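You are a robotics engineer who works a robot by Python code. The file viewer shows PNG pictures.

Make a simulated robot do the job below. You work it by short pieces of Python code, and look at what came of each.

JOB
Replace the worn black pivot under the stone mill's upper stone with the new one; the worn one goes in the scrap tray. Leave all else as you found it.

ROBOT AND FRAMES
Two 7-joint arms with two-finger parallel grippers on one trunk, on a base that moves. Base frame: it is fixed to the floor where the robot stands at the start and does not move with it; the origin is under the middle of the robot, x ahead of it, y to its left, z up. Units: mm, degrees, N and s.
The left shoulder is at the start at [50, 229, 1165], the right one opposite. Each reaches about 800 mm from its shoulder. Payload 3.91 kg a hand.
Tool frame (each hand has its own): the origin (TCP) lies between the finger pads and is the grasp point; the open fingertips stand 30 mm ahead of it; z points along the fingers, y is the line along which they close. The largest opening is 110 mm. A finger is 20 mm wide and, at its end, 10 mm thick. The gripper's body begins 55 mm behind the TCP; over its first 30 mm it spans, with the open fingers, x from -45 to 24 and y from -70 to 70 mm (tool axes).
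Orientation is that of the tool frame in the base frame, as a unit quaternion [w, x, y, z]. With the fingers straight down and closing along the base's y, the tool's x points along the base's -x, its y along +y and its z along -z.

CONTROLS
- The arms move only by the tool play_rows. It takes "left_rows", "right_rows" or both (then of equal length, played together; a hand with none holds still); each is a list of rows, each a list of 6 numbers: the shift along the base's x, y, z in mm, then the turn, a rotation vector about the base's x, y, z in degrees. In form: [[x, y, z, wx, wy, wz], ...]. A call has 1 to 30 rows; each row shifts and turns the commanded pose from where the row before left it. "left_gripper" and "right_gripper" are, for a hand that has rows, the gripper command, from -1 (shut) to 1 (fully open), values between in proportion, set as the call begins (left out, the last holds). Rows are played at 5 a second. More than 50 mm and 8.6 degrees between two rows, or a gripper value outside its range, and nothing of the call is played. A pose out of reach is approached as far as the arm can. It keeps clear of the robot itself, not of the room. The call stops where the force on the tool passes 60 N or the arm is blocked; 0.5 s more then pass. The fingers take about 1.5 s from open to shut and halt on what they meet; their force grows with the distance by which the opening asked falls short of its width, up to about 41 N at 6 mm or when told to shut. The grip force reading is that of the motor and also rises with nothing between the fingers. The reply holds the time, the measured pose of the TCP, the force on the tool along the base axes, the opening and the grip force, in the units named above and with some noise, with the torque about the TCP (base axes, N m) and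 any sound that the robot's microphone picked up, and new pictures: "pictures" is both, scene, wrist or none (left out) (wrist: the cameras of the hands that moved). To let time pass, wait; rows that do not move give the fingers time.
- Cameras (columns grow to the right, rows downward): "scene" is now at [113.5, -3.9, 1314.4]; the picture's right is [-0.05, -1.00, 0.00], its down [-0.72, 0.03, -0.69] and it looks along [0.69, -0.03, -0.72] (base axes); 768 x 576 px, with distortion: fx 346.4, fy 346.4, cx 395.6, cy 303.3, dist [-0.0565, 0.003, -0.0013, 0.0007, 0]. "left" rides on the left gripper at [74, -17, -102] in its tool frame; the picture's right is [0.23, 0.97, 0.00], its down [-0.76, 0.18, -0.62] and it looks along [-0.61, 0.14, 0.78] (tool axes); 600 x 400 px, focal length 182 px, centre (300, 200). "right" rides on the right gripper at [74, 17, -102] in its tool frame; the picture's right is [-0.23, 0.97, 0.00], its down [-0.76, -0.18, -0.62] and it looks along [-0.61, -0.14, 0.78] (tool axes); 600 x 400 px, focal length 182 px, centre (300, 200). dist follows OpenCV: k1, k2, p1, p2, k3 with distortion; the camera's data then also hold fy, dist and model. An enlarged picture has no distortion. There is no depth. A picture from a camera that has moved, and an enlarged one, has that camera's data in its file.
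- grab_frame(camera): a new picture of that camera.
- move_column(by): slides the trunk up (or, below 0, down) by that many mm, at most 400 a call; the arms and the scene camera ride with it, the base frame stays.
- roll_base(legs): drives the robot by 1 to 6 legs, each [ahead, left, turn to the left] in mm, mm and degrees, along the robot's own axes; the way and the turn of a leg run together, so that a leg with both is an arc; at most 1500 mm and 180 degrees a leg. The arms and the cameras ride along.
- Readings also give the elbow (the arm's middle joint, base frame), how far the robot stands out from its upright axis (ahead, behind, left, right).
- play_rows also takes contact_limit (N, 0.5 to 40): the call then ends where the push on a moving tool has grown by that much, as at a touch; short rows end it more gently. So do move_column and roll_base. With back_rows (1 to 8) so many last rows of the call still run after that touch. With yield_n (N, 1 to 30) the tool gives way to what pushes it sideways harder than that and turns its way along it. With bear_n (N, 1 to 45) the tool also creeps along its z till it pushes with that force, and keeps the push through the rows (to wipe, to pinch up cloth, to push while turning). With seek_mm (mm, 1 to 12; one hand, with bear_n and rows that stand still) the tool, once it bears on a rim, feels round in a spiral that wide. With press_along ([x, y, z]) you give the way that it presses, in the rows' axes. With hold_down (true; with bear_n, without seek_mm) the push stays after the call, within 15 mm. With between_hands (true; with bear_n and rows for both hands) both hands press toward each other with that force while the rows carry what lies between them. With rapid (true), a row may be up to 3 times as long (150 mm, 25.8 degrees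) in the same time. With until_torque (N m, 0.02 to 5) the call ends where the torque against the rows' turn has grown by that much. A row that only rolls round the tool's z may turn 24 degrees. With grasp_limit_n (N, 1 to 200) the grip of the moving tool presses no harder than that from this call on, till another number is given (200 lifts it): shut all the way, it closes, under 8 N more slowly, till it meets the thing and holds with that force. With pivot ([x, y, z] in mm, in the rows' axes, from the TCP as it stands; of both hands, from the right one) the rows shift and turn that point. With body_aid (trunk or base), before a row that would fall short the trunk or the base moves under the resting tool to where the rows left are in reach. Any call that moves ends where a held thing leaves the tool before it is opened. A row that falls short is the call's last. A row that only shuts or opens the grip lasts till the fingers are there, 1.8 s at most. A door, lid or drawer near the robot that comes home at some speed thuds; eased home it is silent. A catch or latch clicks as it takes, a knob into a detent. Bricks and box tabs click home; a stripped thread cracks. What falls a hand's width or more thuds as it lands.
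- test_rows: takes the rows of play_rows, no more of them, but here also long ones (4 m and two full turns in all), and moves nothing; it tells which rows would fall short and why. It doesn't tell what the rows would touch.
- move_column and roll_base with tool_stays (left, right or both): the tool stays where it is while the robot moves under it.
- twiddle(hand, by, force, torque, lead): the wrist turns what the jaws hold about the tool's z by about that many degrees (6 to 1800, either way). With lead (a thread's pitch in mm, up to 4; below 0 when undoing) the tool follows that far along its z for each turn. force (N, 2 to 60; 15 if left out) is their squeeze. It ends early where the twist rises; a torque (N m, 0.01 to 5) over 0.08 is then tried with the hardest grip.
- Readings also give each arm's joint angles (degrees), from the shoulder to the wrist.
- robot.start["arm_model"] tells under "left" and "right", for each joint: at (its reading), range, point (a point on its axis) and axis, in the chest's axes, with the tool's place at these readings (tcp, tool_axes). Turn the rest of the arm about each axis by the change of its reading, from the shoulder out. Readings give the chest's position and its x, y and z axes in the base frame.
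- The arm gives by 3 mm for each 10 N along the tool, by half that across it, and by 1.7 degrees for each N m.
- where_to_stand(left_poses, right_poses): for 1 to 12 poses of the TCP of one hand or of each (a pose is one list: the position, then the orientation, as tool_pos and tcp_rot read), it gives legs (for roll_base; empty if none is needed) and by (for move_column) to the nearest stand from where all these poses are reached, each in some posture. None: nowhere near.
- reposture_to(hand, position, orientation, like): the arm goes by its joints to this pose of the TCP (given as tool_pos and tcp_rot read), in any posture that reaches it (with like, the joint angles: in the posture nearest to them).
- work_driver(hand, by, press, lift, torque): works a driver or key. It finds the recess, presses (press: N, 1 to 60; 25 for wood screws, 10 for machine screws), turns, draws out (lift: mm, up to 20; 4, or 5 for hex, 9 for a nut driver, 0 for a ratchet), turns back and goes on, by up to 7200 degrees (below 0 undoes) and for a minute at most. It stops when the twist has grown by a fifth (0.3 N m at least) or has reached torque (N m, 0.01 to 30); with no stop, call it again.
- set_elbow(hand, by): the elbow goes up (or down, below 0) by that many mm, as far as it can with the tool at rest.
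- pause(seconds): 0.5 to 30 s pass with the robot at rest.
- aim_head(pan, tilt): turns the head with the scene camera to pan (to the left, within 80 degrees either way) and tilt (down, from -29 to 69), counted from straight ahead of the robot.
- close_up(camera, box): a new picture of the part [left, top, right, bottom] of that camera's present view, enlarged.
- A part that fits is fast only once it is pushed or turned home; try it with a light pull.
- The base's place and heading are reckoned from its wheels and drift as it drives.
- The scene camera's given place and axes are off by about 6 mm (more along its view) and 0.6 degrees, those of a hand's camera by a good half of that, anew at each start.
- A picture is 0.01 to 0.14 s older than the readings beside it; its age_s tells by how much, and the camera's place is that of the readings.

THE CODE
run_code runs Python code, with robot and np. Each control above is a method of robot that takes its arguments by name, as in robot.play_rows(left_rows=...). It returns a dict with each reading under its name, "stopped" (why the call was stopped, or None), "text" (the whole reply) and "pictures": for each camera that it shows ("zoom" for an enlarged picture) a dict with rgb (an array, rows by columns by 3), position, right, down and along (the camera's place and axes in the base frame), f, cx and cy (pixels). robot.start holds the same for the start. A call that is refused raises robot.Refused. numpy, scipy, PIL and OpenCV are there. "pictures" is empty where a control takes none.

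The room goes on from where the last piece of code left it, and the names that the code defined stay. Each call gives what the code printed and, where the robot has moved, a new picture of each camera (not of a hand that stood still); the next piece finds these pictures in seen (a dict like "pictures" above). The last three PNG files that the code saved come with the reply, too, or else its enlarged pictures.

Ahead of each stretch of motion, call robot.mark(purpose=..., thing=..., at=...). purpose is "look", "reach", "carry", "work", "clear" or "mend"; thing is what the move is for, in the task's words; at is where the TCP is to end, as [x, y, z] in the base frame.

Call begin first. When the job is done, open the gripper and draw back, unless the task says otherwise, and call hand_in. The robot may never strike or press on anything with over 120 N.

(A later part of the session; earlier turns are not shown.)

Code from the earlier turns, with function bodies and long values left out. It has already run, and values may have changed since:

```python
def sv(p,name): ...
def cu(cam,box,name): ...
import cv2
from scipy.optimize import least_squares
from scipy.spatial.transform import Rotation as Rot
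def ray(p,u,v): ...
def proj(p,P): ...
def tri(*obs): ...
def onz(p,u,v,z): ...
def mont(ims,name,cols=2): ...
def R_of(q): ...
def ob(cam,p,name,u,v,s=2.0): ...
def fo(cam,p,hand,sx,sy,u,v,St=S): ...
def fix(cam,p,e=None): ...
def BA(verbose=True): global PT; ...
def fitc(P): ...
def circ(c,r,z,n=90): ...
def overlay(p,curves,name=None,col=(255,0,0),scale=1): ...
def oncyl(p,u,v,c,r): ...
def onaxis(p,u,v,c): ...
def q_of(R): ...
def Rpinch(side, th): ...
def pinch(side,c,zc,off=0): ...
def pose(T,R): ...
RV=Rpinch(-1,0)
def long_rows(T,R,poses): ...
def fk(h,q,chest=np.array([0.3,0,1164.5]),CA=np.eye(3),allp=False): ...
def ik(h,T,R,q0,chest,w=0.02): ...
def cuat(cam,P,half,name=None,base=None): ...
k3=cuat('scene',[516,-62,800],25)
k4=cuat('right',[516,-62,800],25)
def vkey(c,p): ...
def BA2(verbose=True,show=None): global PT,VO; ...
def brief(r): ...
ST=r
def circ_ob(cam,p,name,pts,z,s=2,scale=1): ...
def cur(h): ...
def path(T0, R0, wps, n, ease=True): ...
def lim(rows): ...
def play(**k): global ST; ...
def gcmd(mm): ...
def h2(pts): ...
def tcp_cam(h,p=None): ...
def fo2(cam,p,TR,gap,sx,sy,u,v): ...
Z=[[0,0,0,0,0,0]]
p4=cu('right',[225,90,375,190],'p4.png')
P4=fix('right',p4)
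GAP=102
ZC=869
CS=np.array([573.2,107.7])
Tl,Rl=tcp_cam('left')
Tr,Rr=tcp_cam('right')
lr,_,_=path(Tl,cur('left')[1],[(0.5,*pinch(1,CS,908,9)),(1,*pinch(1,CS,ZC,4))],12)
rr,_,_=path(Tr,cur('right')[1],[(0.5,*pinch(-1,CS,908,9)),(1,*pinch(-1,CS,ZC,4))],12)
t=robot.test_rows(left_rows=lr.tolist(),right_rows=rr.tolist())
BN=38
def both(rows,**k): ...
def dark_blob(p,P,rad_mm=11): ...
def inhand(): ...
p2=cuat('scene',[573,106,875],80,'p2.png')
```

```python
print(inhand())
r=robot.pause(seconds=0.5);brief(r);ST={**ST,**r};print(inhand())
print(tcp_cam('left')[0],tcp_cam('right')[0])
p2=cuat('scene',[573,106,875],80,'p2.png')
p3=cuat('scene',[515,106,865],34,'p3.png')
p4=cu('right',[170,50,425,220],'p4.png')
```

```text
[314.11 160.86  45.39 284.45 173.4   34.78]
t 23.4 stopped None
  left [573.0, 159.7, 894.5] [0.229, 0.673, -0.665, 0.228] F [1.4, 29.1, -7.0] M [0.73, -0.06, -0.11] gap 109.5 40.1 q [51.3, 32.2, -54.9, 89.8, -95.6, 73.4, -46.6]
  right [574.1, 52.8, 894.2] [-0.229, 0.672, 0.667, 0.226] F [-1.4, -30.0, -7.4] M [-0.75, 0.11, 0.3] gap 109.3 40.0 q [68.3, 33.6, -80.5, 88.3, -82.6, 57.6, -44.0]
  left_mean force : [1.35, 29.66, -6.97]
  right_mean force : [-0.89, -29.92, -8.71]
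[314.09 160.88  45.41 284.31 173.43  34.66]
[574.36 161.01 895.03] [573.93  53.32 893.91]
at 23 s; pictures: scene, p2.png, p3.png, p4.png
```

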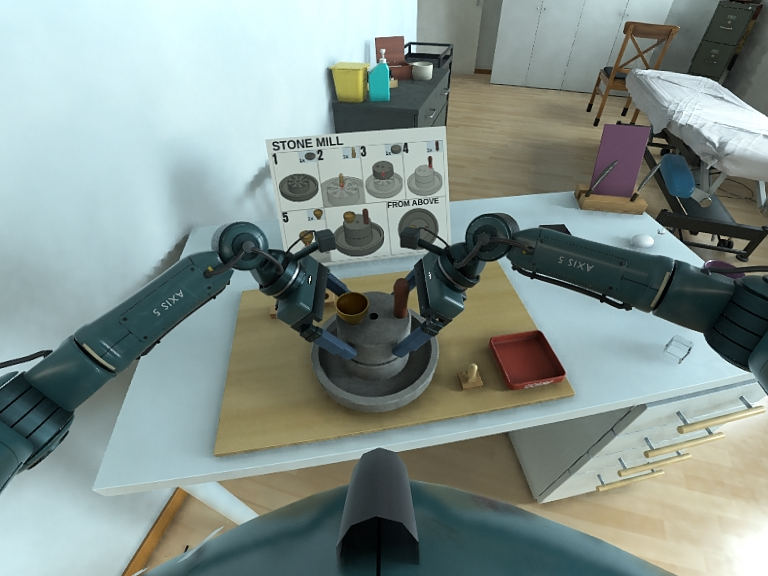

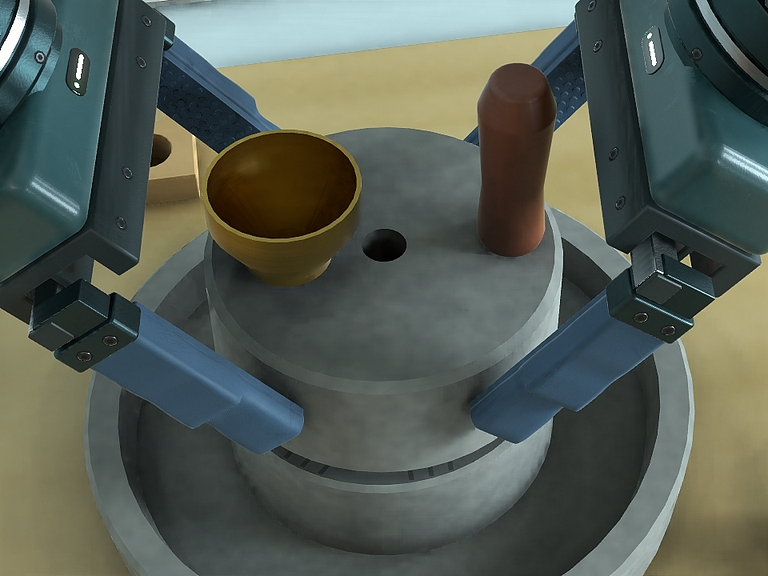

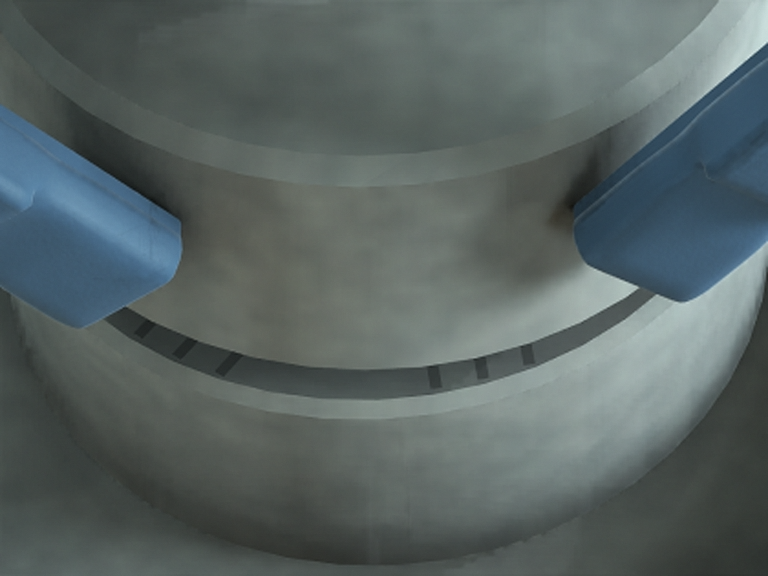

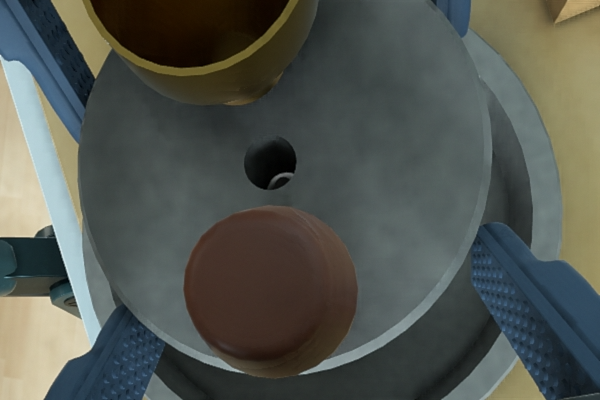

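```python
BN=31
r=both([[-.2,0,3,0,0,0],[-.1,0,4,0,0,0],[0,0,5,0,0,0],[0,0,4,0,0,0],[0,0,2,0,0,0]])
print(tcp_cam('left')[0],tcp_cam('right')[0]);print(inhand())
p2=cuat('scene',[573,106,875],80,'p2.png')
```

```text
t 24.9 stopped None
  left [574.2, 159.3, 913.8] [0.228, 0.673, -0.666, 0.227] F [0.4, 31.5, -6.0] M [0.77, -0.09, -0.13] gap 109.5 40.1 q [52.9, 32.5, -54.3, 91.0, -94.8, 75.0, -44.9]
  right [573.5, 53.4, 912.3] [-0.227, 0.673, 0.667, 0.226] F [-0.9, -31.0, -8.0] M [-0.78, 0.07, 0.26] gap 109.3 40.1 q [70.0, 34.0, -79.8, 89.5, -82.1, 59.2, -42.4]
  left joints allow a turn about the tool's z of : [120.0, -220.0]
  right joints allow a turn about the tool's z of : [270.0, -130.0]
[574.22 160.17 913.64] [574.32  53.58 913.84]
[314.1  160.9   45.38 284.06 172.89  34.19]
at 25 s; pictures: scene, right, left, p2.png
```

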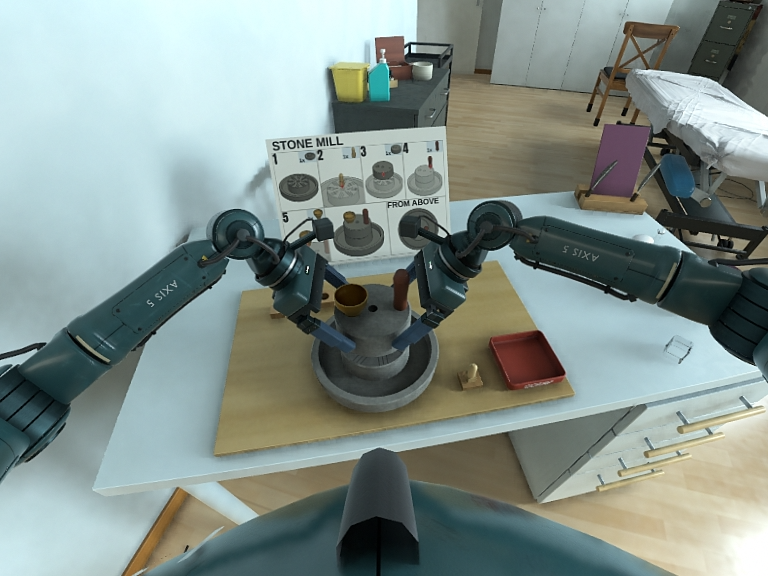

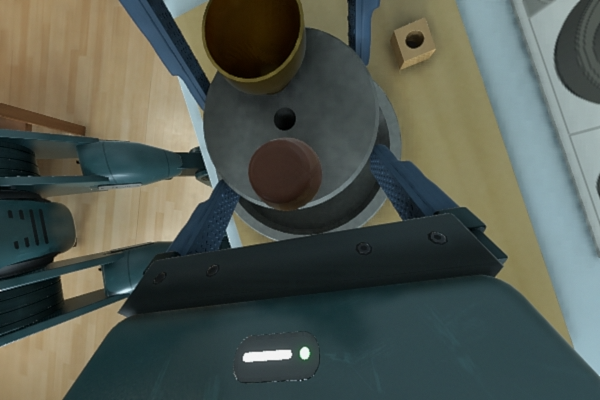

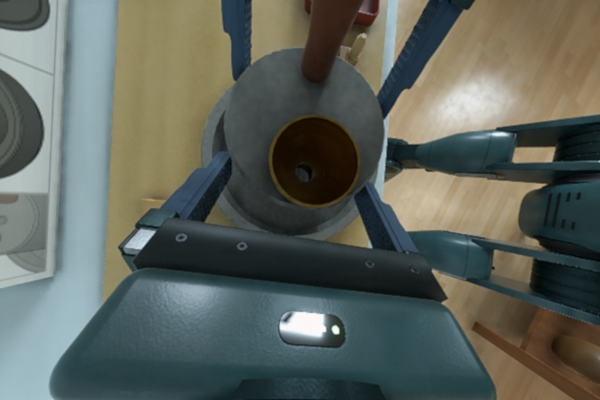

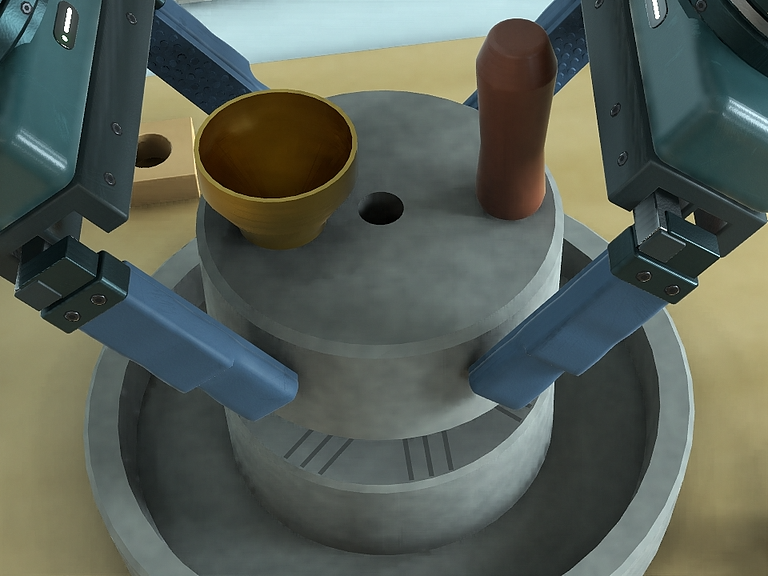

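```python
I3=np.eye(3)
d=np.array([482-574.2,305-107,0])
wps=[(0.20,np.array([0,0,24.]),I3),(0.30,d*0.08+[0,0,30],I3),(0.62,d*0.80+[0,0,20],I3),(0.8,d*0.985+[0,0,-30],I3),(1,d+[0,0,-76],I3)]
rows,TT,_=path(np.zeros(3),I3,wps,28);print(np.round(TT).tolist(),lim(rows))
t=robot.test_rows(left_rows=rows.tolist(),right_rows=rows.tolist());print(t['text'])
if 'every row' in t['text']:
    robot.mark(purpose='carry',thing="the stone mill's upper stone",at=[482,252,819])
    r=both(rows)
    print(tcp_cam('left')[0],tcp_cam('right')[0]);print(inhand())
    p2=cuat('scene',[510,230,830],130,'p2.png')
```

```text
[[0.0, 0.0, 0.0], [0.0, 0.0, 2.0], [0.0, 0.0, 5.0], [0.0, 0.0, 9.0], [0.0, 0.0, 12.0], [0.0, 0.0, 16.0], [0.0, 0.0, 20.0], [0.0, 0.0, 23.0], [-1.0, 2.0, 26.0], [-4.0, 9.0, 29.0], [-9.0, 19.0, 30.0], [-16.0, 35.0, 30.0], [-26.0, 56.0, 29.0], [-38.0, 81.0, 28.0], [-50.0, 107.0, 26.0], [-61.0, 131.0, 24.0], [-70.0, 150.0, 22.0], [-76.0, 164.0, 18.0], [-82.0, 176.0, 7.0], [-87.0, 186.0, -7.0], [-90.0, 193.0, -22.0], [-91.0, 195.0, -33.0], [-91.0, 196.0, -42.0], [-92.0, 197.0, -50.0], [-92.0, 197.0, -57.0], [-92.0, 198.0, -64.0], [-92.0, 198.0, -69.0], [-92.0, 198.0, -73.0], [-92.0, 198.0, -76.0]] (np.float64(28.4), np.float64(0.0))
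every row is in reach
t 31.1 stopped None
  left [481.3, 362.2, 842.9] [0.228, 0.672, -0.666, 0.23] F [3.8, 29.9, -3.3] M [0.62, 0.02, 0.04] gap 104.6 18.0 q [27.4, 65.3, -43.4, 100.6, -77.9, 66.6, -72.9]
  right [481.5, 247.9, 832.4] [-0.225, 0.67, 0.672, 0.221] F [-4.0, -30.3, -11.8] M [-0.83, -0.07, 0.37] gap 104.5 16.9 q [64.6, 6.9, -92.0, 84.2, -105.7, 47.0, -14.8]
  left joints allow a turn about the tool's z of : [100.0, -250.0]
  right joints allow a turn about the tool's z of : [210.0, -160.0]
[482.95 363.11 843.63] [482.1  247.09 833.76]
[318.99 144.21  42.16 293.8  187.29  31.96]
at 31 s; pictures: scene, right, left, p2.png
```

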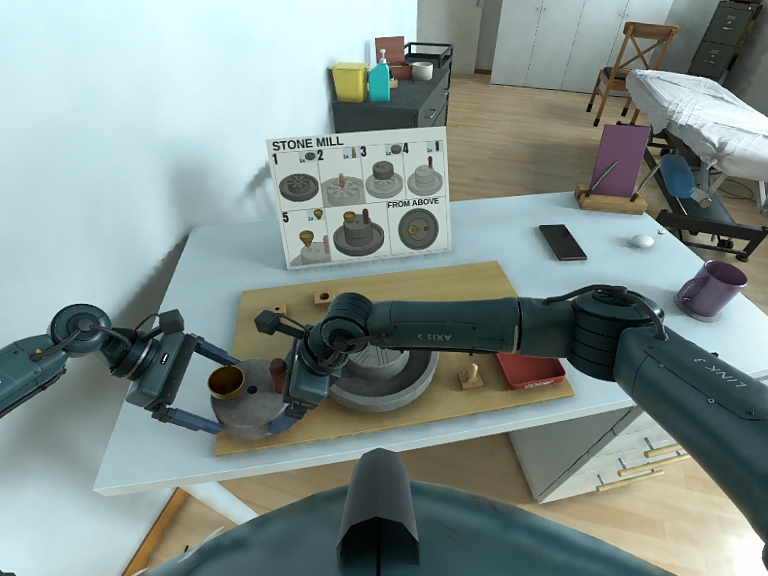

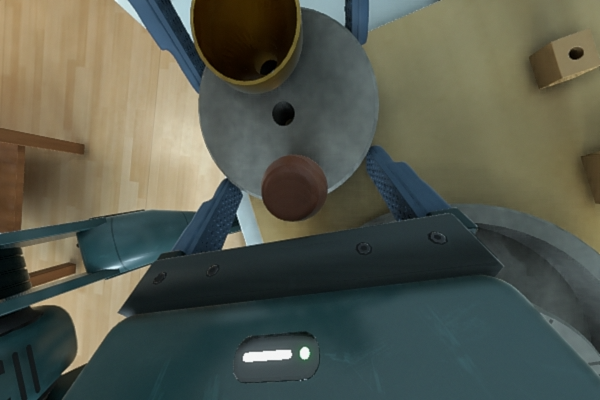

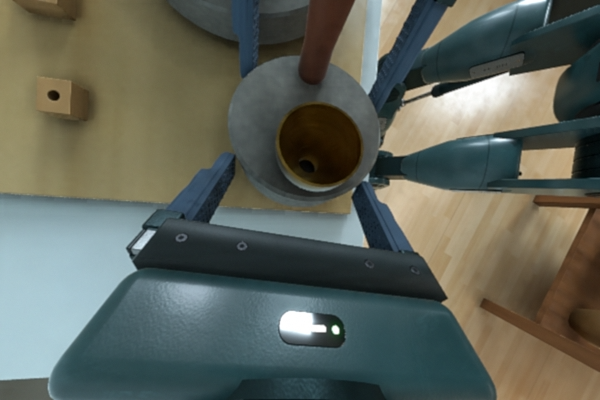

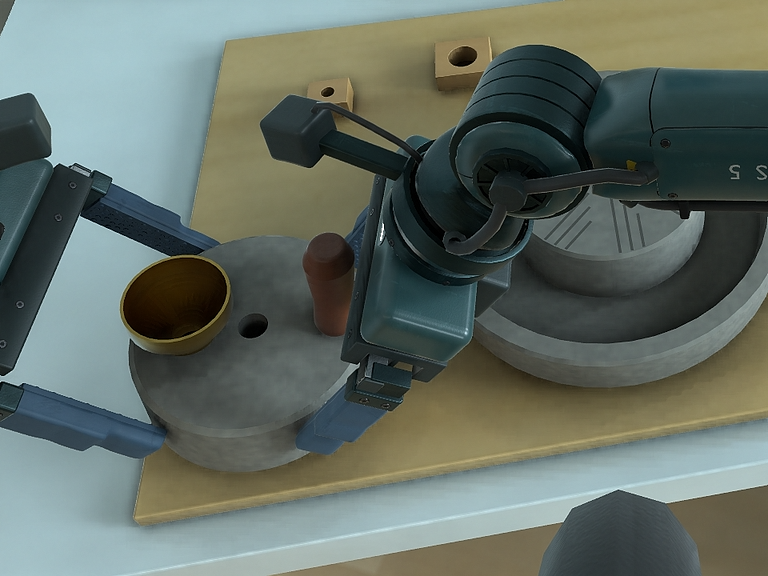

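```python
q1=cu('right',[135,0,465,220],'q1.png');q2=cu('left',[165,35,435,215],'q2.png');q3=cuat('scene',[482,305,830],75,'q3.png')
```

```text
at 31 s; pictures: q1.png, q2.png, q3.png
```

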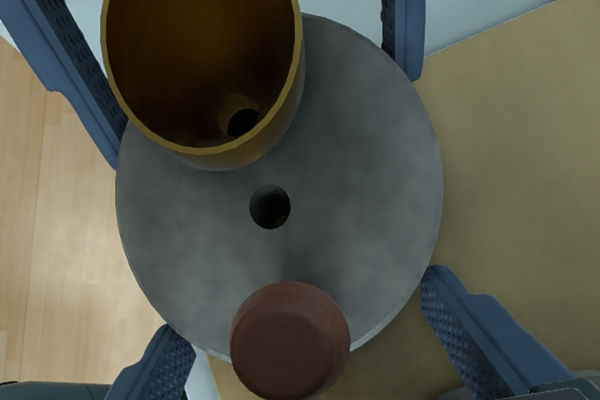

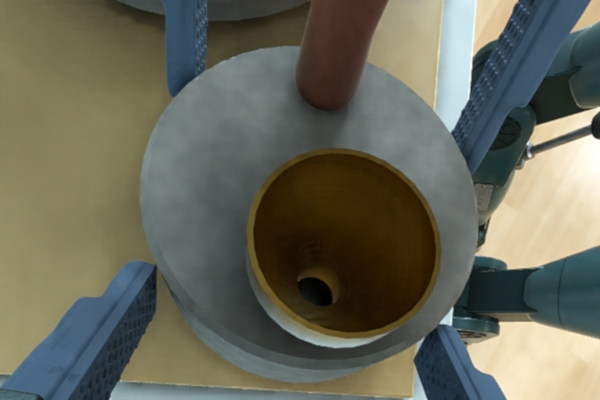

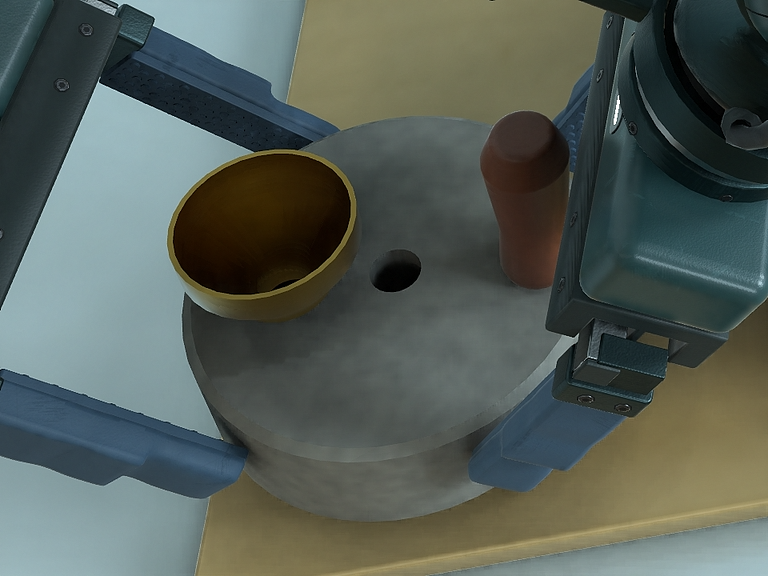

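```python
HT=PT['htop']-PT['ch'];FU=PT['fun']-PT['ch']
def stonefit(pts,rims,funs,x0):
    # pts: (pic,local,u,v); rims: (pic,r,zloc,[(u,v)]); funs: (pic,[(u,v)])
    def f(x):
        R=Rot.from_rotvec(np.radians(x[3:])).as_matrix();r=[]
        for p,L,u,v in pts:
            o,d=ray(p,u,v);X=x[:3]+R@np.array(L)-o;r+=list(2*(X-d*(X@d)))
        for p,rad,zl,c,uv in [(p,rad,zl,np.zeros(2),uv) for p,rad,zl,uv in rims]+[(p,25.9,FU[2],FU[:2],uv) for p,uv in funs]:
            for u,v in uv:
                o,d=ray(p,u,v);o=R.T@(o-x[:3]);d=R.T@d;X=o+d*(zl-o[2])/d[2];r.append(np.linalg.norm(X[:2]-c)-rad)
        return np.array(r)
    s=least_squares(f,x0);print('top centre',s.x[:3],'rot',s.x[3:],'rms',np.sqrt(np.mean(s.fun**2)).round(2));return s.x
Q1=fix('right',q1);Q2=fix('left',q2);Q3=fix('scene',q3)
x=stonefit([(Q1,[0,0,0],270,206.5),(Q3,[0,0,0],395.5,270.5),(Q1,HT,283,350),(Q3,HT,522,137)],
 [(Q3,58,0,[(190,340),(215,400),(270,437),(350,448),(430,436),(500,398),(548,345),(400,117),(340,131),(470,121)]),(Q2,58,0,[(146,200),(160,125),(210,68),(280,46),(400,82),(450,135),(476,210),(462,285),(200,320),(270,355)])],
 [(Q3,[(167,245),(185,195),(230,160),(285,149),(335,165),(357,210),(335,258),(290,290),(240,300),(190,283)]),(Q2,[(247,235),(268,180),(335,148),(400,175),(441,250),(420,305),(350,338),(280,310)]),(Q1,[(102,50),(120,105),(160,146),(205,155),(260,130),(295,75),(302,25)])],[482,305,830,0,0,0])
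R=Rot.from_rotvec(np.radians(x[3:])).as_matrix()
B=np.array([x[:3]+R@c for c in circ([0,0],58,-49)]);print('bottom z',B[:,2].min(),B[:,2].max(),B.mean(0))
for h in ('left','right'):
    T,Rh=tcp_cam(h)
    print(h,[R.T@(T+Rh@np.array([9.5,s*ST[h+'_finger_gap']/2,29.5])-x[:3]) for s in (1,-1)])
```

```text
top centre [482.76 302.92 835.75] rot [ 9.89 -0.64  0.63] rms 1.22
bottom z 777.4988194411224 797.4683154996021 [483.9  311.34 787.49]
left [array([-51.61,  32.57, -14.89]), array([ 52.99,  32.33, -16.04])]
right [array([ 50.87, -33.97, -15.15]), array([-53.62, -33.06, -13.61])]
at 31 s; pictures: none, as the robot has not moved
```

```python
BN=28
r=both([[0,0,-d,0,0,0] for d in (1.5,2,2,2,2,2,2,2,2,2,1.5,1)])
print(tcp_cam('left')[0],tcp_cam('right')[0]);print(inhand())
q3=cuat('scene',[482,305,815],75,'q3.png')
```

```text
t 33.9 stopped None
  left [480.9, 365.3, 822.1] [0.226, 0.674, -0.665, 0.23] F [2.1, 30.5, -1.0] M [0.61, 0.04, 0.19] gap 104.9 19.4 q [26.0, 63.8, -44.2, 97.9, -78.8, 65.1, -75.2]
  right [482.2, 248.0, 821.2] [-0.234, 0.666, 0.669, 0.231] F [-3.0, -27.1, 5.2] M [-0.32, 0.05, 0.43] gap 104.5 17.5 q [62.6, 7.0, -92.1, 82.7, -105.6, 44.2, -17.2]
  left joints allow a turn about the tool's z of : [90.0, -250.0]
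  right joints allow a turn about the tool's z of : [210.0, -160.0]
[481.97 366.4  820.93] [482.1  248.51 821.77]
[316.9  157.14  44.11 283.42 147.62  35.06]
at 34 s; pictures: scene, right, left, q3.png
```

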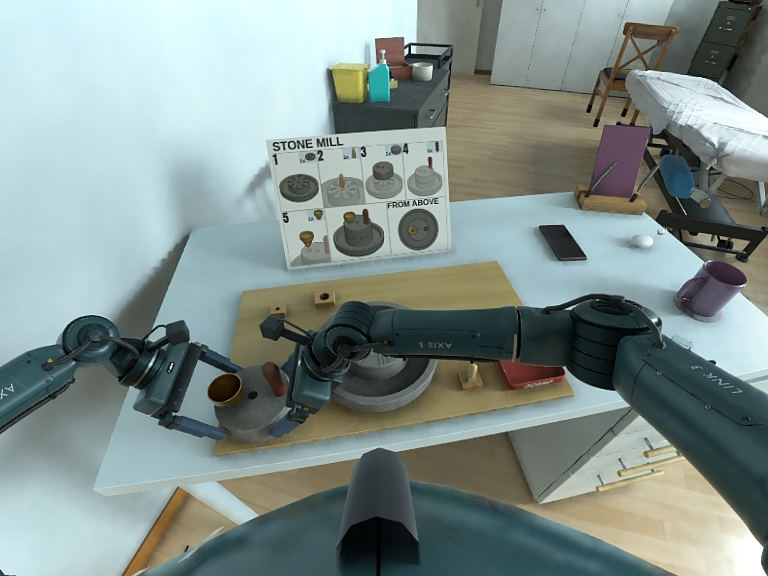

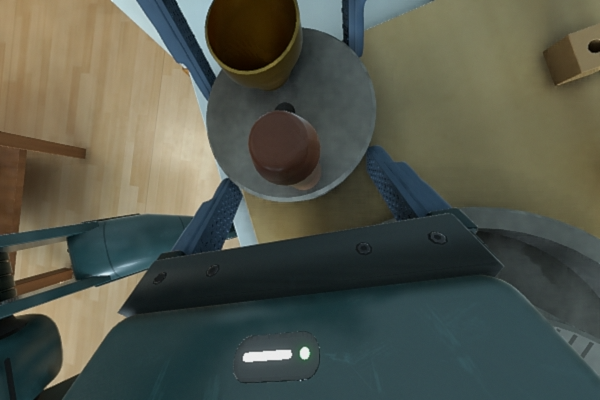

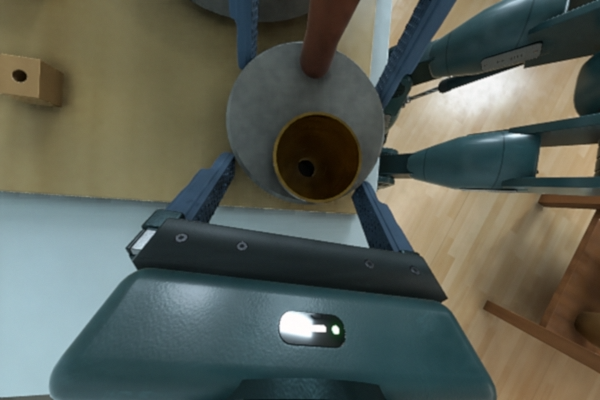

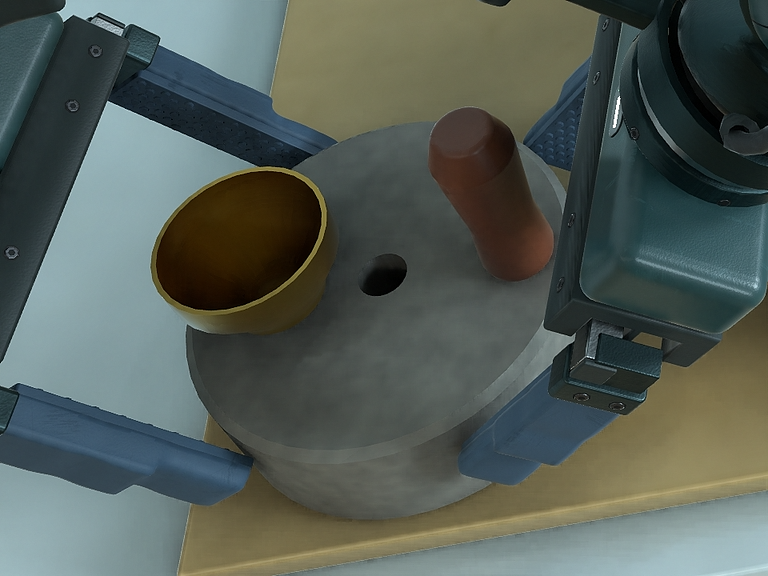

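```python
robot.mark(purpose='clear',thing="the stone mill's upper stone",at=[486,205,880])
lr=[[0,4,0,0,0,0],[0,6,0,0,0,0],[0,5,0,0,0,0],[0,3,0,0,0,0]]+Z*3
rr=[[0,-4,1,0,0,0],[0,-6,2,0,0,0],[0,-6,4,0,0,0],[0,-7,9,0,0,0],[0,-9,14,0,0,0],[1,-10,16,0,0,0],[3,-10,16,0,0,0]]
r=play(left_rows=lr,right_rows=rr)
PV=np.array([573.3,107.4])
if r['stopped'] is None:
    T0,R0=cur('right')
    rr,TT,_=path(T0,R0,[(0.5,np.array([530,150,925.]),Rpinch(-1,18)),(1,np.array([*PV,922.]),RV)],11);print(lim(rr))
    robot.mark(purpose='reach',thing="the worn black pivot",at=[*PV,876])
    r=play(right_rows=rr,right_gripper=gcmd(40))
    print(tcp_cam('right')[0])
    s1=cuat('right',[*PV,850],45,'s1.png');s2=cuat('scene',[*PV,860],36,'s2.png')
```

```text
t 35.1 stopped stopped in row 5 (right hand): the held thing left the tool; the commanded pose is now the measured one
  left [480.4, 367.3, 822.9] [-0.241, -0.664, 0.665, -0.242] F [3.2, -0.6, -0.4] M [0.0, -0.04, 0.09] gap 100.4 1.3 q [25.0, 64.1, -43.4, 96.8, -75.6, 65.3, -78.7]
  right [479.4, 230.8, 847.8] [-0.24, 0.664, 0.665, 0.244] F [0.7, -0.9, -0.8] M [-0.02, -0.02, 0.02] gap 101.0 0.2 q [64.3, 11.6, -90.7, 89.6, -106.0, 44.9, -14.8]
  left joints allow a turn about the tool's z of : [90.0, -250.0]
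  right joints allow a turn about the tool's z of : [210.0, -160.0]
  stopped in row 5 (right hand) : the held thing left the tool; the commanded pose is now the measured one
at 35 s; pictures: scene, right, left
```

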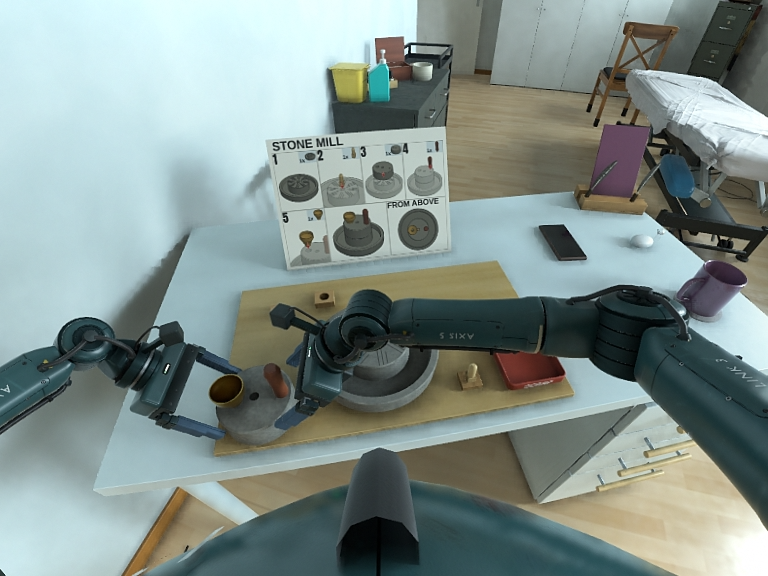

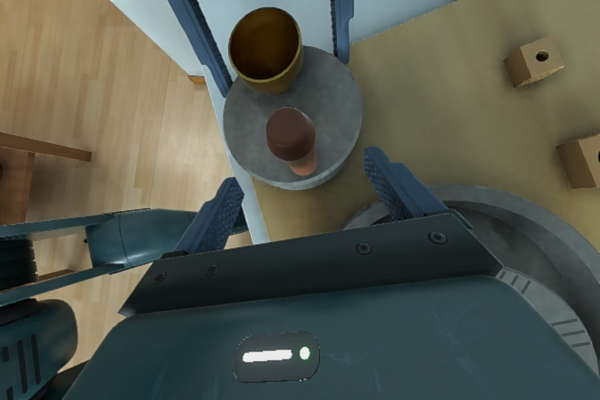

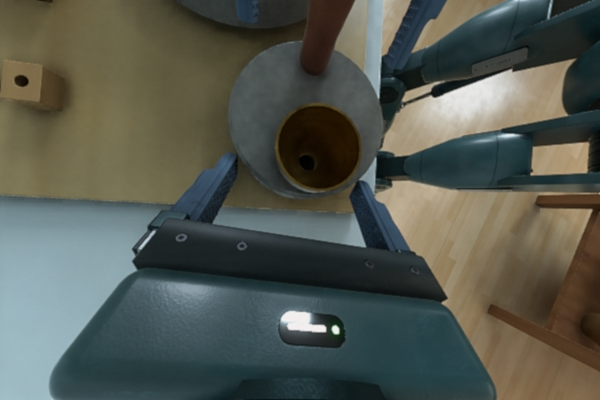

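```python
T0,R0=cur('right')
rr,TT,_=path(T0,R0,[(0.42,np.array([502,182,910.]),Rpinch(-1,28)),(1,np.array([*PV,922.]),RV)],13);print(lim(rr))
lr=[[.5,3,0,0,0,0],[.5,4,0,0,0,0],[0,3,0,0,0,0]]+Z*10
robot.mark(purpose='reach',thing="the worn black pivot",at=[*PV,876])
r=play(right_rows=rr,left_rows=lr,right_gripper=gcmd(44))
print(tcp_cam('right')[0])
s1=cuat('right',[*PV,850],45,'s1.png');s2=cuat('scene',[*PV,860],36,'s2.png')
```

```text
(np.float64(17.7), np.float64(4.6))
t 38.0 stopped None
  left [479.4, 376.4, 823.2] [-0.241, -0.664, 0.665, -0.242] F [-0.1, 0.6, 0.6] M [0.0, -0.02, 0.03] gap 103.3 0.1 q [24.9, 64.5, -42.9, 95.4, -74.5, 66.2, -80.5]
  right [572.4, 107.7, 921.4] [-0.001, 0.707, 0.707, -0.001] F [0.1, 0.4, 0.2] M [0.0, 0.02, -0.02] gap 43.7 0.0 q [85.9, 7.8, -94.2, 74.4, -92.5, 84.4, -23.1]
  left joints allow a turn about the tool's z of : [90.0, -250.0]
  right joints allow a turn about the tool's z of : [190.0, -140.0]
[573.67 107.96 922.21]
at 38 s; pictures: scene, right, left, s1.png, s2.png
```

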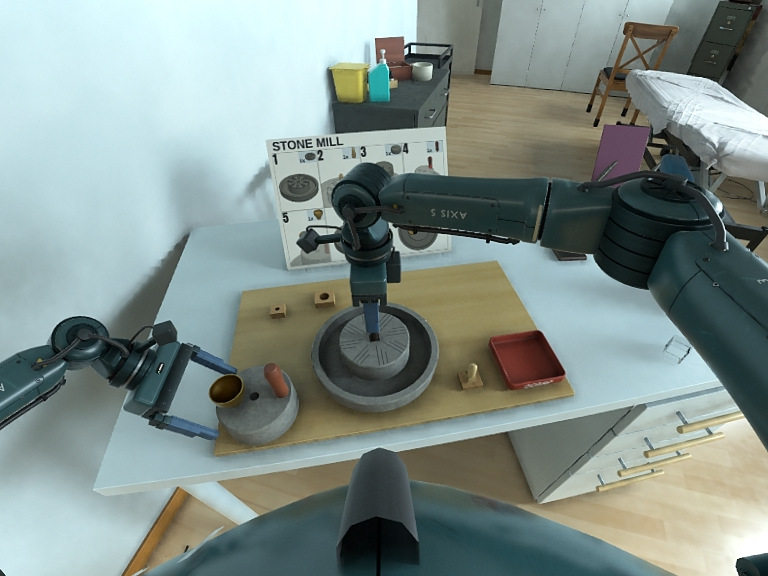

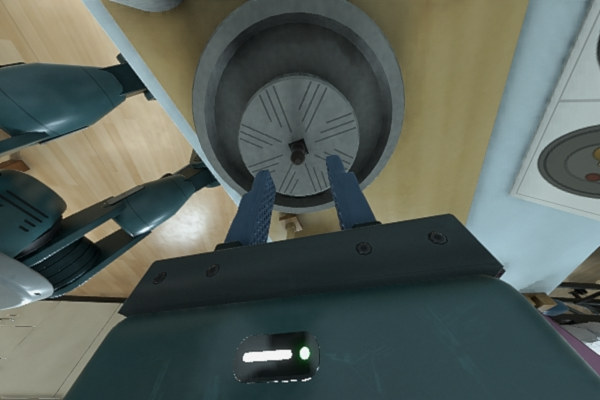

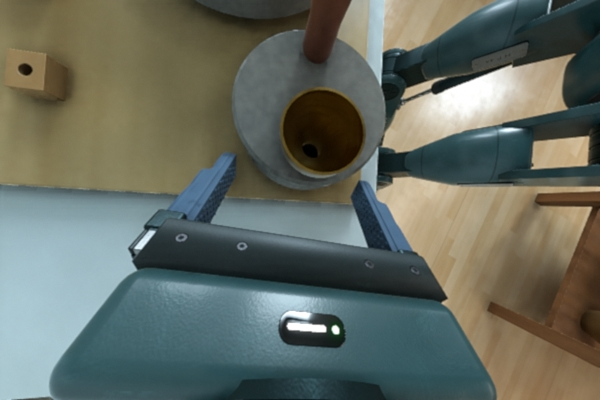

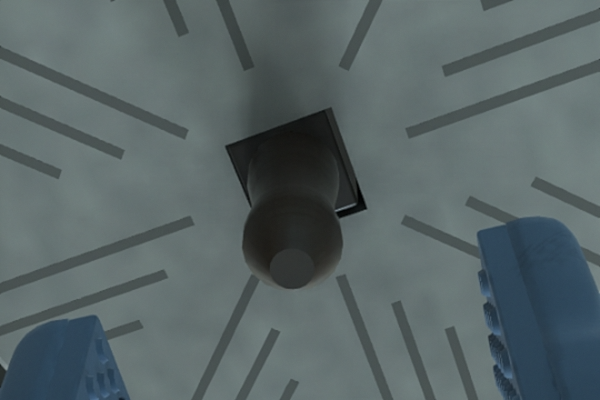

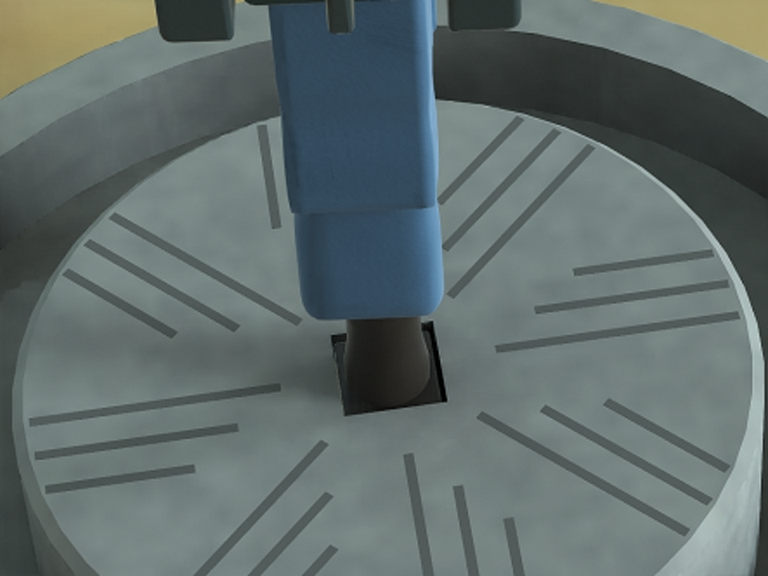

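```python
S1=fix('right',s1);S2=fix('scene',s2)
# FL(-x,+y), BL(+x,+y), BR(+x,-y)
for a,b in (((225,146),(344,416)),((331,108),(331,336)),((367,209),(433,322)),((187,135),(325,443)),((407,133),(299,322)),((191,220),(408,454)),((404,220),(451,295))): print(tri((S1,*a),(S2,*b)))
A=np.array([onz(S1,u,v,839) for u,v in ((225,146),(331,108),(367,209))]);B=np.array([onz(S2,u,v,839) for u,v in ((344,416),(331,336),(433,322),(447,402))])
ang=lambda v: np.degrees(np.arctan2(v[1],v[0]))
print(A,(A[0]+A[2])/2,np.linalg.norm(A[1]-A[0]),np.linalg.norm(A[2]-A[1]),ang(A[1]-A[0]),ang(A[1]-A[2])-90)
print(B,B.mean(0),np.linalg.norm(B[1]-B[0]),np.linalg.norm(B[2]-B[1]),ang(B[1]-B[0]),ang(B[0]-B[3])-90)
print('groove',ang(onz(S2,30,422,839)-onz(S2,280,387,839))-90,ang(onz(S1,600,66,839)-onz(S1,407,133,839)))
print('tip',[onz(S1,291.5,268.5,z) for z in (870,872,874)],tri((S1,291.5,268.5),(P4,305,257)))
K3=fix('scene',k3);K4=fix('right',k4)
print('new sq',ang(onz(K3,331,366,790.5)-onz(K3,442,349,790.5))-90,ang(onz(K3,298,268,790.5)-onz(K3,331,366,790.5)),np.linalg.norm(onz(K3,331,366,790.5)-onz(K3,442,349,790.5)))
```

```text
(array([563.49, 114.99, 840.79]), [0.2, 0.2])
(array([580.38, 117.  , 840.72]), [0.3, 0.3])
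(array([582.42, 100.07, 840.69]), [0.3, 0.3])
(array([558.32, 118.  , 840.68]), [0.3, 0.3])
(array([587.71, 117.08, 841.55]), [6.8, 6.8])
(array([555.06, 104.72, 840.97]), [0.2, 0.2])
(array([587.77,  96.98, 840.97]), [0.3, 0.3])
[[563.31 114.11 839.  ]
 [580.43 116.06 839.  ]
 [582.49  98.99 839.  ]] [572.9  106.55 839.  ] 17.229851656362204 17.18947852406162 6.507137437784344 6.88114162676375
[[564.72 115.29 839.  ]
 [581.54 117.4  839.  ]
 [583.54 100.38 839.  ]
 [566.62  98.42 839.  ]] [574.11 107.87 839.  ] 16.94998627411098 17.137463412746772 7.132353254225085 6.426454142179949
groove 6.800661306843736 6.3957535105721615
tip [array([572.16, 106.74, 870.  ]), array([572.41, 107.71, 872.  ]), array([572.65, 108.68, 874.  ])] (array([572.8 , 107.52, 871.63]), [0.4, 0.4])
new sq 6.4424995453075695 5.335985345263426 15.42600915438559
at 38 s; pictures: none, as the robot has not moved
```

```python
SK=np.array([572.95,107.55,840.7])
def goR(target,n,via=None,R=None,**k):
    T0=tcp_cam('right')[0];R0=cur('right')[1];R=R0 if R is None else R
    wps=[(s,np.array(p,float),R) for s,p in (via or [])]+[(1,np.array(target,float),R)]
    rows,TT,_=path(T0,R0,wps,n);return play(right_rows=rows,**k)
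r=goR([573.1,107.6,875],5)
print(tcp_cam('right')[0]);G0=tcp_cam('right')[0]
s3=cu('right',[240,130,360,210],'s3.png')
r=play(right_rows=Z,right_gripper=-1,grasp_limit_n=20)
s4=cu('right',[240,130,360,210],'s4.png');GW=tcp_cam('right')[0];STW=dict(ST);print(GW)
```

```text
t 39.3 stopped None
  left [479.4, 376.4, 823.3] [-0.241, -0.664, 0.665, -0.242] F [-0.9, -0.6, 1.0] M [0.01, 0.03, 0.0] gap 103.3 0.0 q [24.9, 64.5, -42.9, 95.4, -74.5, 66.2, -80.5]
  right [573.6, 107.3, 872.9] [0.0, 0.707, 0.707, -0.001] F [-0.5, -0.2, -0.1] M [0.0, -0.01, -0.02] gap 43.7 0.1 q [81.5, 6.8, -96.7, 71.9, -95.5, 80.1, -24.0]
  right joints allow a turn about the tool's z of : [200.0, -140.0]
[574.44 107.49 872.99]
t 41.0 stopped None
  left [479.3, 376.4, 823.3] [-0.241, -0.664, 0.665, -0.242] F [0.4, 0.0, 0.3] M [-0.01, 0.01, 0.03] gap 103.3 0.0 q [24.9, 64.5, -42.9, 95.4, -74.5, 66.2, -80.5]
  right [573.2, 107.2, 873.4] [-0.001, 0.706, 0.708, -0.002] F [-0.1, 0.6, 0.8] M [0.02, 0.02, 0.01] gap 12.5 19.0 q [81.6, 6.8, -96.7, 72.0, -95.5, 80.2, -24.0]
  left_mean force : [0.02, 0.01, 0.07]
  right_mean force : [-0.12, 0.12, -0.11]
  right joints allow a turn about the tool's z of : [200.0, -140.0]
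[574.03 107.42 873.46]
at 41 s; pictures: scene, right, s3.png, s4.png
```

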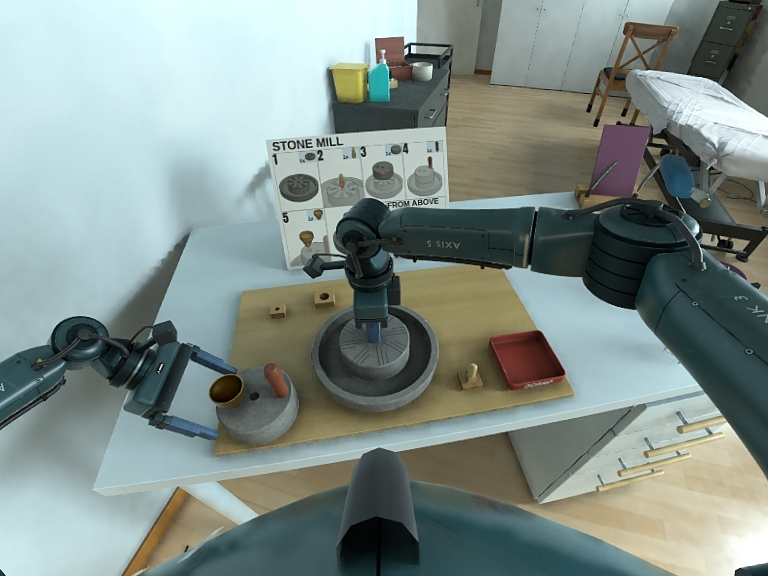

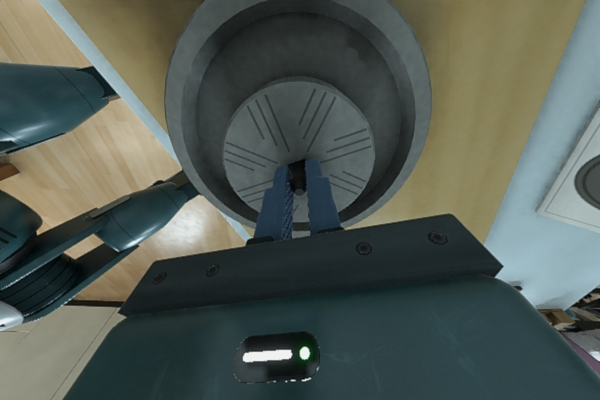

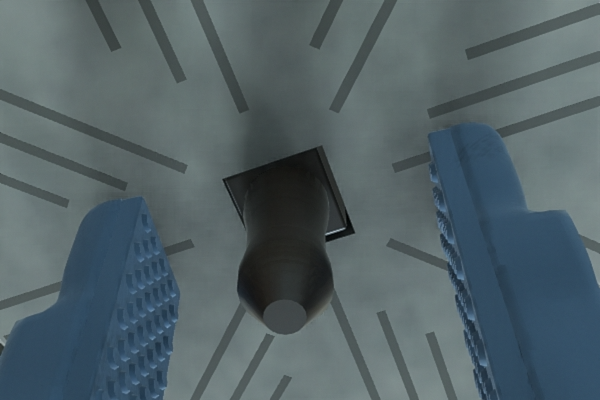

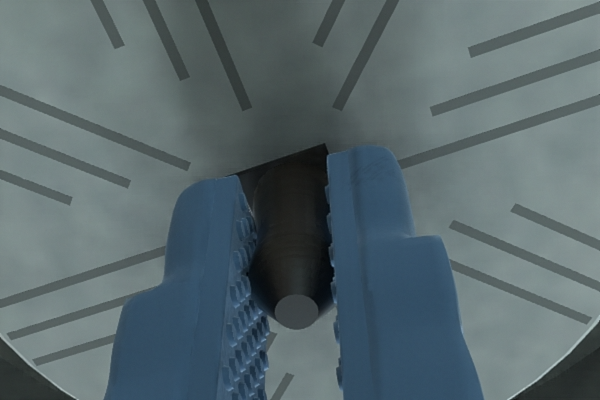

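```python
TR=np.array([553,-171.])
robot.mark(purpose='carry',thing="the worn black pivot",at=[*TR,827])
r=play(right_rows=[[0,0,d,0,0,0] for d in (3,6,9,12,12)])
if r['stopped'] is None and r['right_finger_gap']>10:
    s5=cuat('scene',[*PV,865],36,'s5.png');GU=tcp_cam('right')[0];print(GU);s5r=cu('right',[240,120,360,200],'s5r.png')
    r=goR([*TR,848],12,via=[(0.45,[564,-20,918]),(0.75,[555,-150,892])])
    print(tcp_cam('right')[0])
    s6=cuat('scene',[*TR,795],50,'s6.png')
```

```text
t 42.4 stopped None
  left [479.4, 376.4, 823.3] [-0.241, -0.664, 0.665, -0.242] F [0.0, 0.3, 0.5] M [-0.03, 0.02, -0.02] gap 103.3 0.0 q [24.9, 64.5, -42.9, 95.4, -74.5, 66.2, -80.5]
  right [572.1, 107.5, 916.3] [-0.001, 0.706, 0.708, -0.002] F [0.0, -0.2, -0.1] M [0.01, 0.01, 0.0] gap 12.5 18.6 q [85.4, 7.7, -94.4, 74.3, -92.9, 84.0, -23.1]
  right joints allow a turn about the tool's z of : [190.0, -140.0]
[573.81 107.65 917.86]
Traceback (most recent call last):
  File "code42", line 6, in <module>
    r=goR([*TR,848],12,via=[(0.45,[564,-20,918]),(0.75,[555,-150,892])])
  File "code41", line 5, in goR
    rows,TT,_=path(T0,R0,wps,n);return play(right_rows=rows,**k)
                                       ~~~~^^^^^^^^^^^^^^^^^^^^^
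  File "code21", line 17, in play
    r=robot.play_rows(**k);brief(r);ST={**ST,**r};return r
Refused: row 7 steps farther than a row can; nothing moved
at 42 s; pictures: scene, right, s5.png, s5r.png
```

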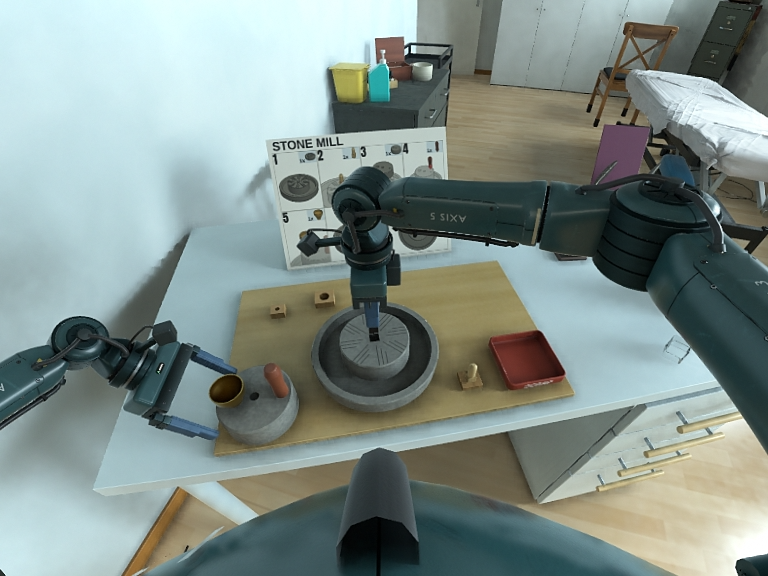

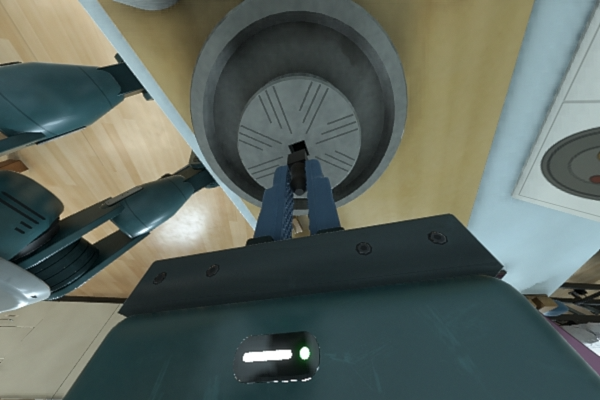

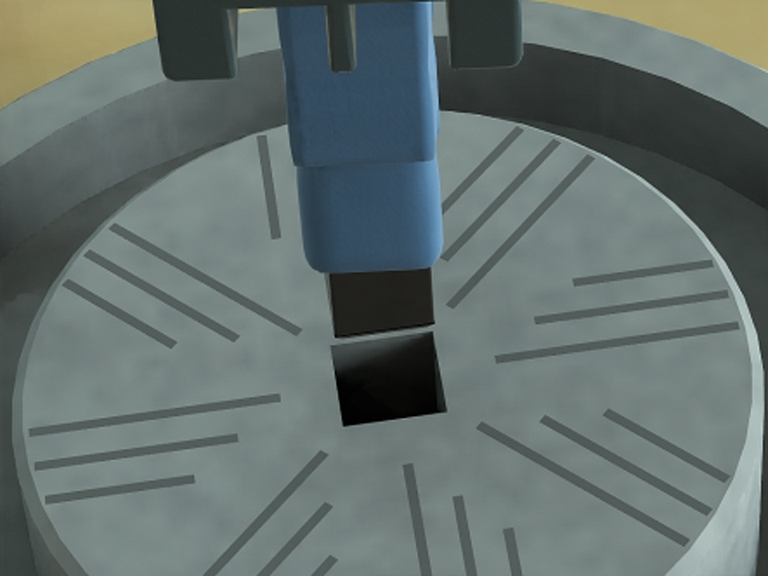

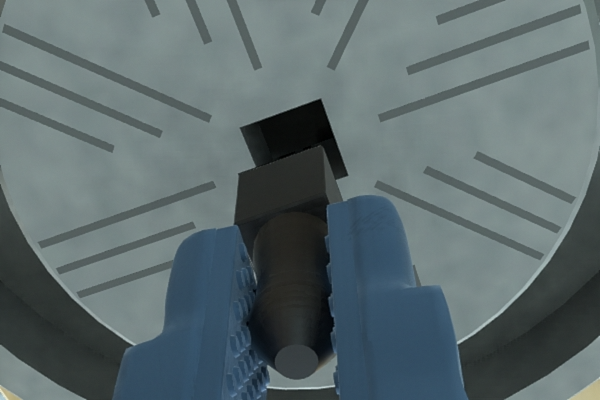

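```python
S5=fix('scene',s5);S5R=fix('right',s5r)
b=tri((S5,333,337),(S5R,238,173));print('bottom FL corner',b,'below TCP',GU[2]-b[0][2])
LEN=GU[2]-b[0][2]
r=goR([*TR,774+LEN+6],16,via=[(0.42,[564,-20,918]),(0.74,[554.5,-158,888])])
r=play(right_rows=[[0,0,-2,0,0,0]]*6,contact_limit=2.5)
print(tcp_cam('right')[0])
s6=cuat('scene',[*TR,795],50,'s6.png')
```

```text
bottom FL corner (array([564.67, 115.02, 862.83]), [0.6, 0.6]) below TCP 55.02809303289473
t 46.0 stopped None
  left [479.4, 376.4, 823.4] [-0.241, -0.664, 0.665, -0.242] F [-1.0, 0.2, -0.3] M [0.02, 0.01, -0.01] gap 103.3 0.0 q [24.9, 64.5, -42.9, 95.4, -74.5, 66.2, -80.5]
  right [551.7, -171.8, 834.0] [-0.001, 0.706, 0.708, -0.002] F [-0.9, 0.4, 0.8] M [-0.01, 0.01, -0.04] gap 12.5 19.0 q [78.1, 49.8, -99.2, 93.4, -99.0, 72.5, -44.4]
  right joints allow a turn about the tool's z of : [220.0, -120.0]
t 47.2 stopped stopped in row 4 (right hand): the force on the tool changed by as much as was asked; the commanded pose now lies on the row's line, as far along as the tool got
  left [479.3, 376.4, 823.3] [-0.241, -0.664, 0.665, -0.242] F [0.1, 0.2, 0.0] M [0.0, 0.02, 0.03] gap 103.3 0.0 q [24.9, 64.5, -42.9, 95.4, -74.5, 66.2, -80.5]
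  right [553.4, -170.8, 830.4] [-0.001, 0.706, 0.708, -0.002] F [-0.2, 0.3, -0.1] M [0.0, 0.0, 0.02] gap 12.5 18.2 q [77.7, 49.5, -99.3, 93.0, -99.2, 72.1, -44.4]
  right joints allow a turn about the tool's z of : [220.0, -120.0]
  stopped in row 4 (right hand) : the force on the tool changed by as much as was asked; the commanded pose now lies on the row's line, as far along as the tool got
[ 552.09 -171.38  831.28]
at 47 s; pictures: scene, right, s6.png
```

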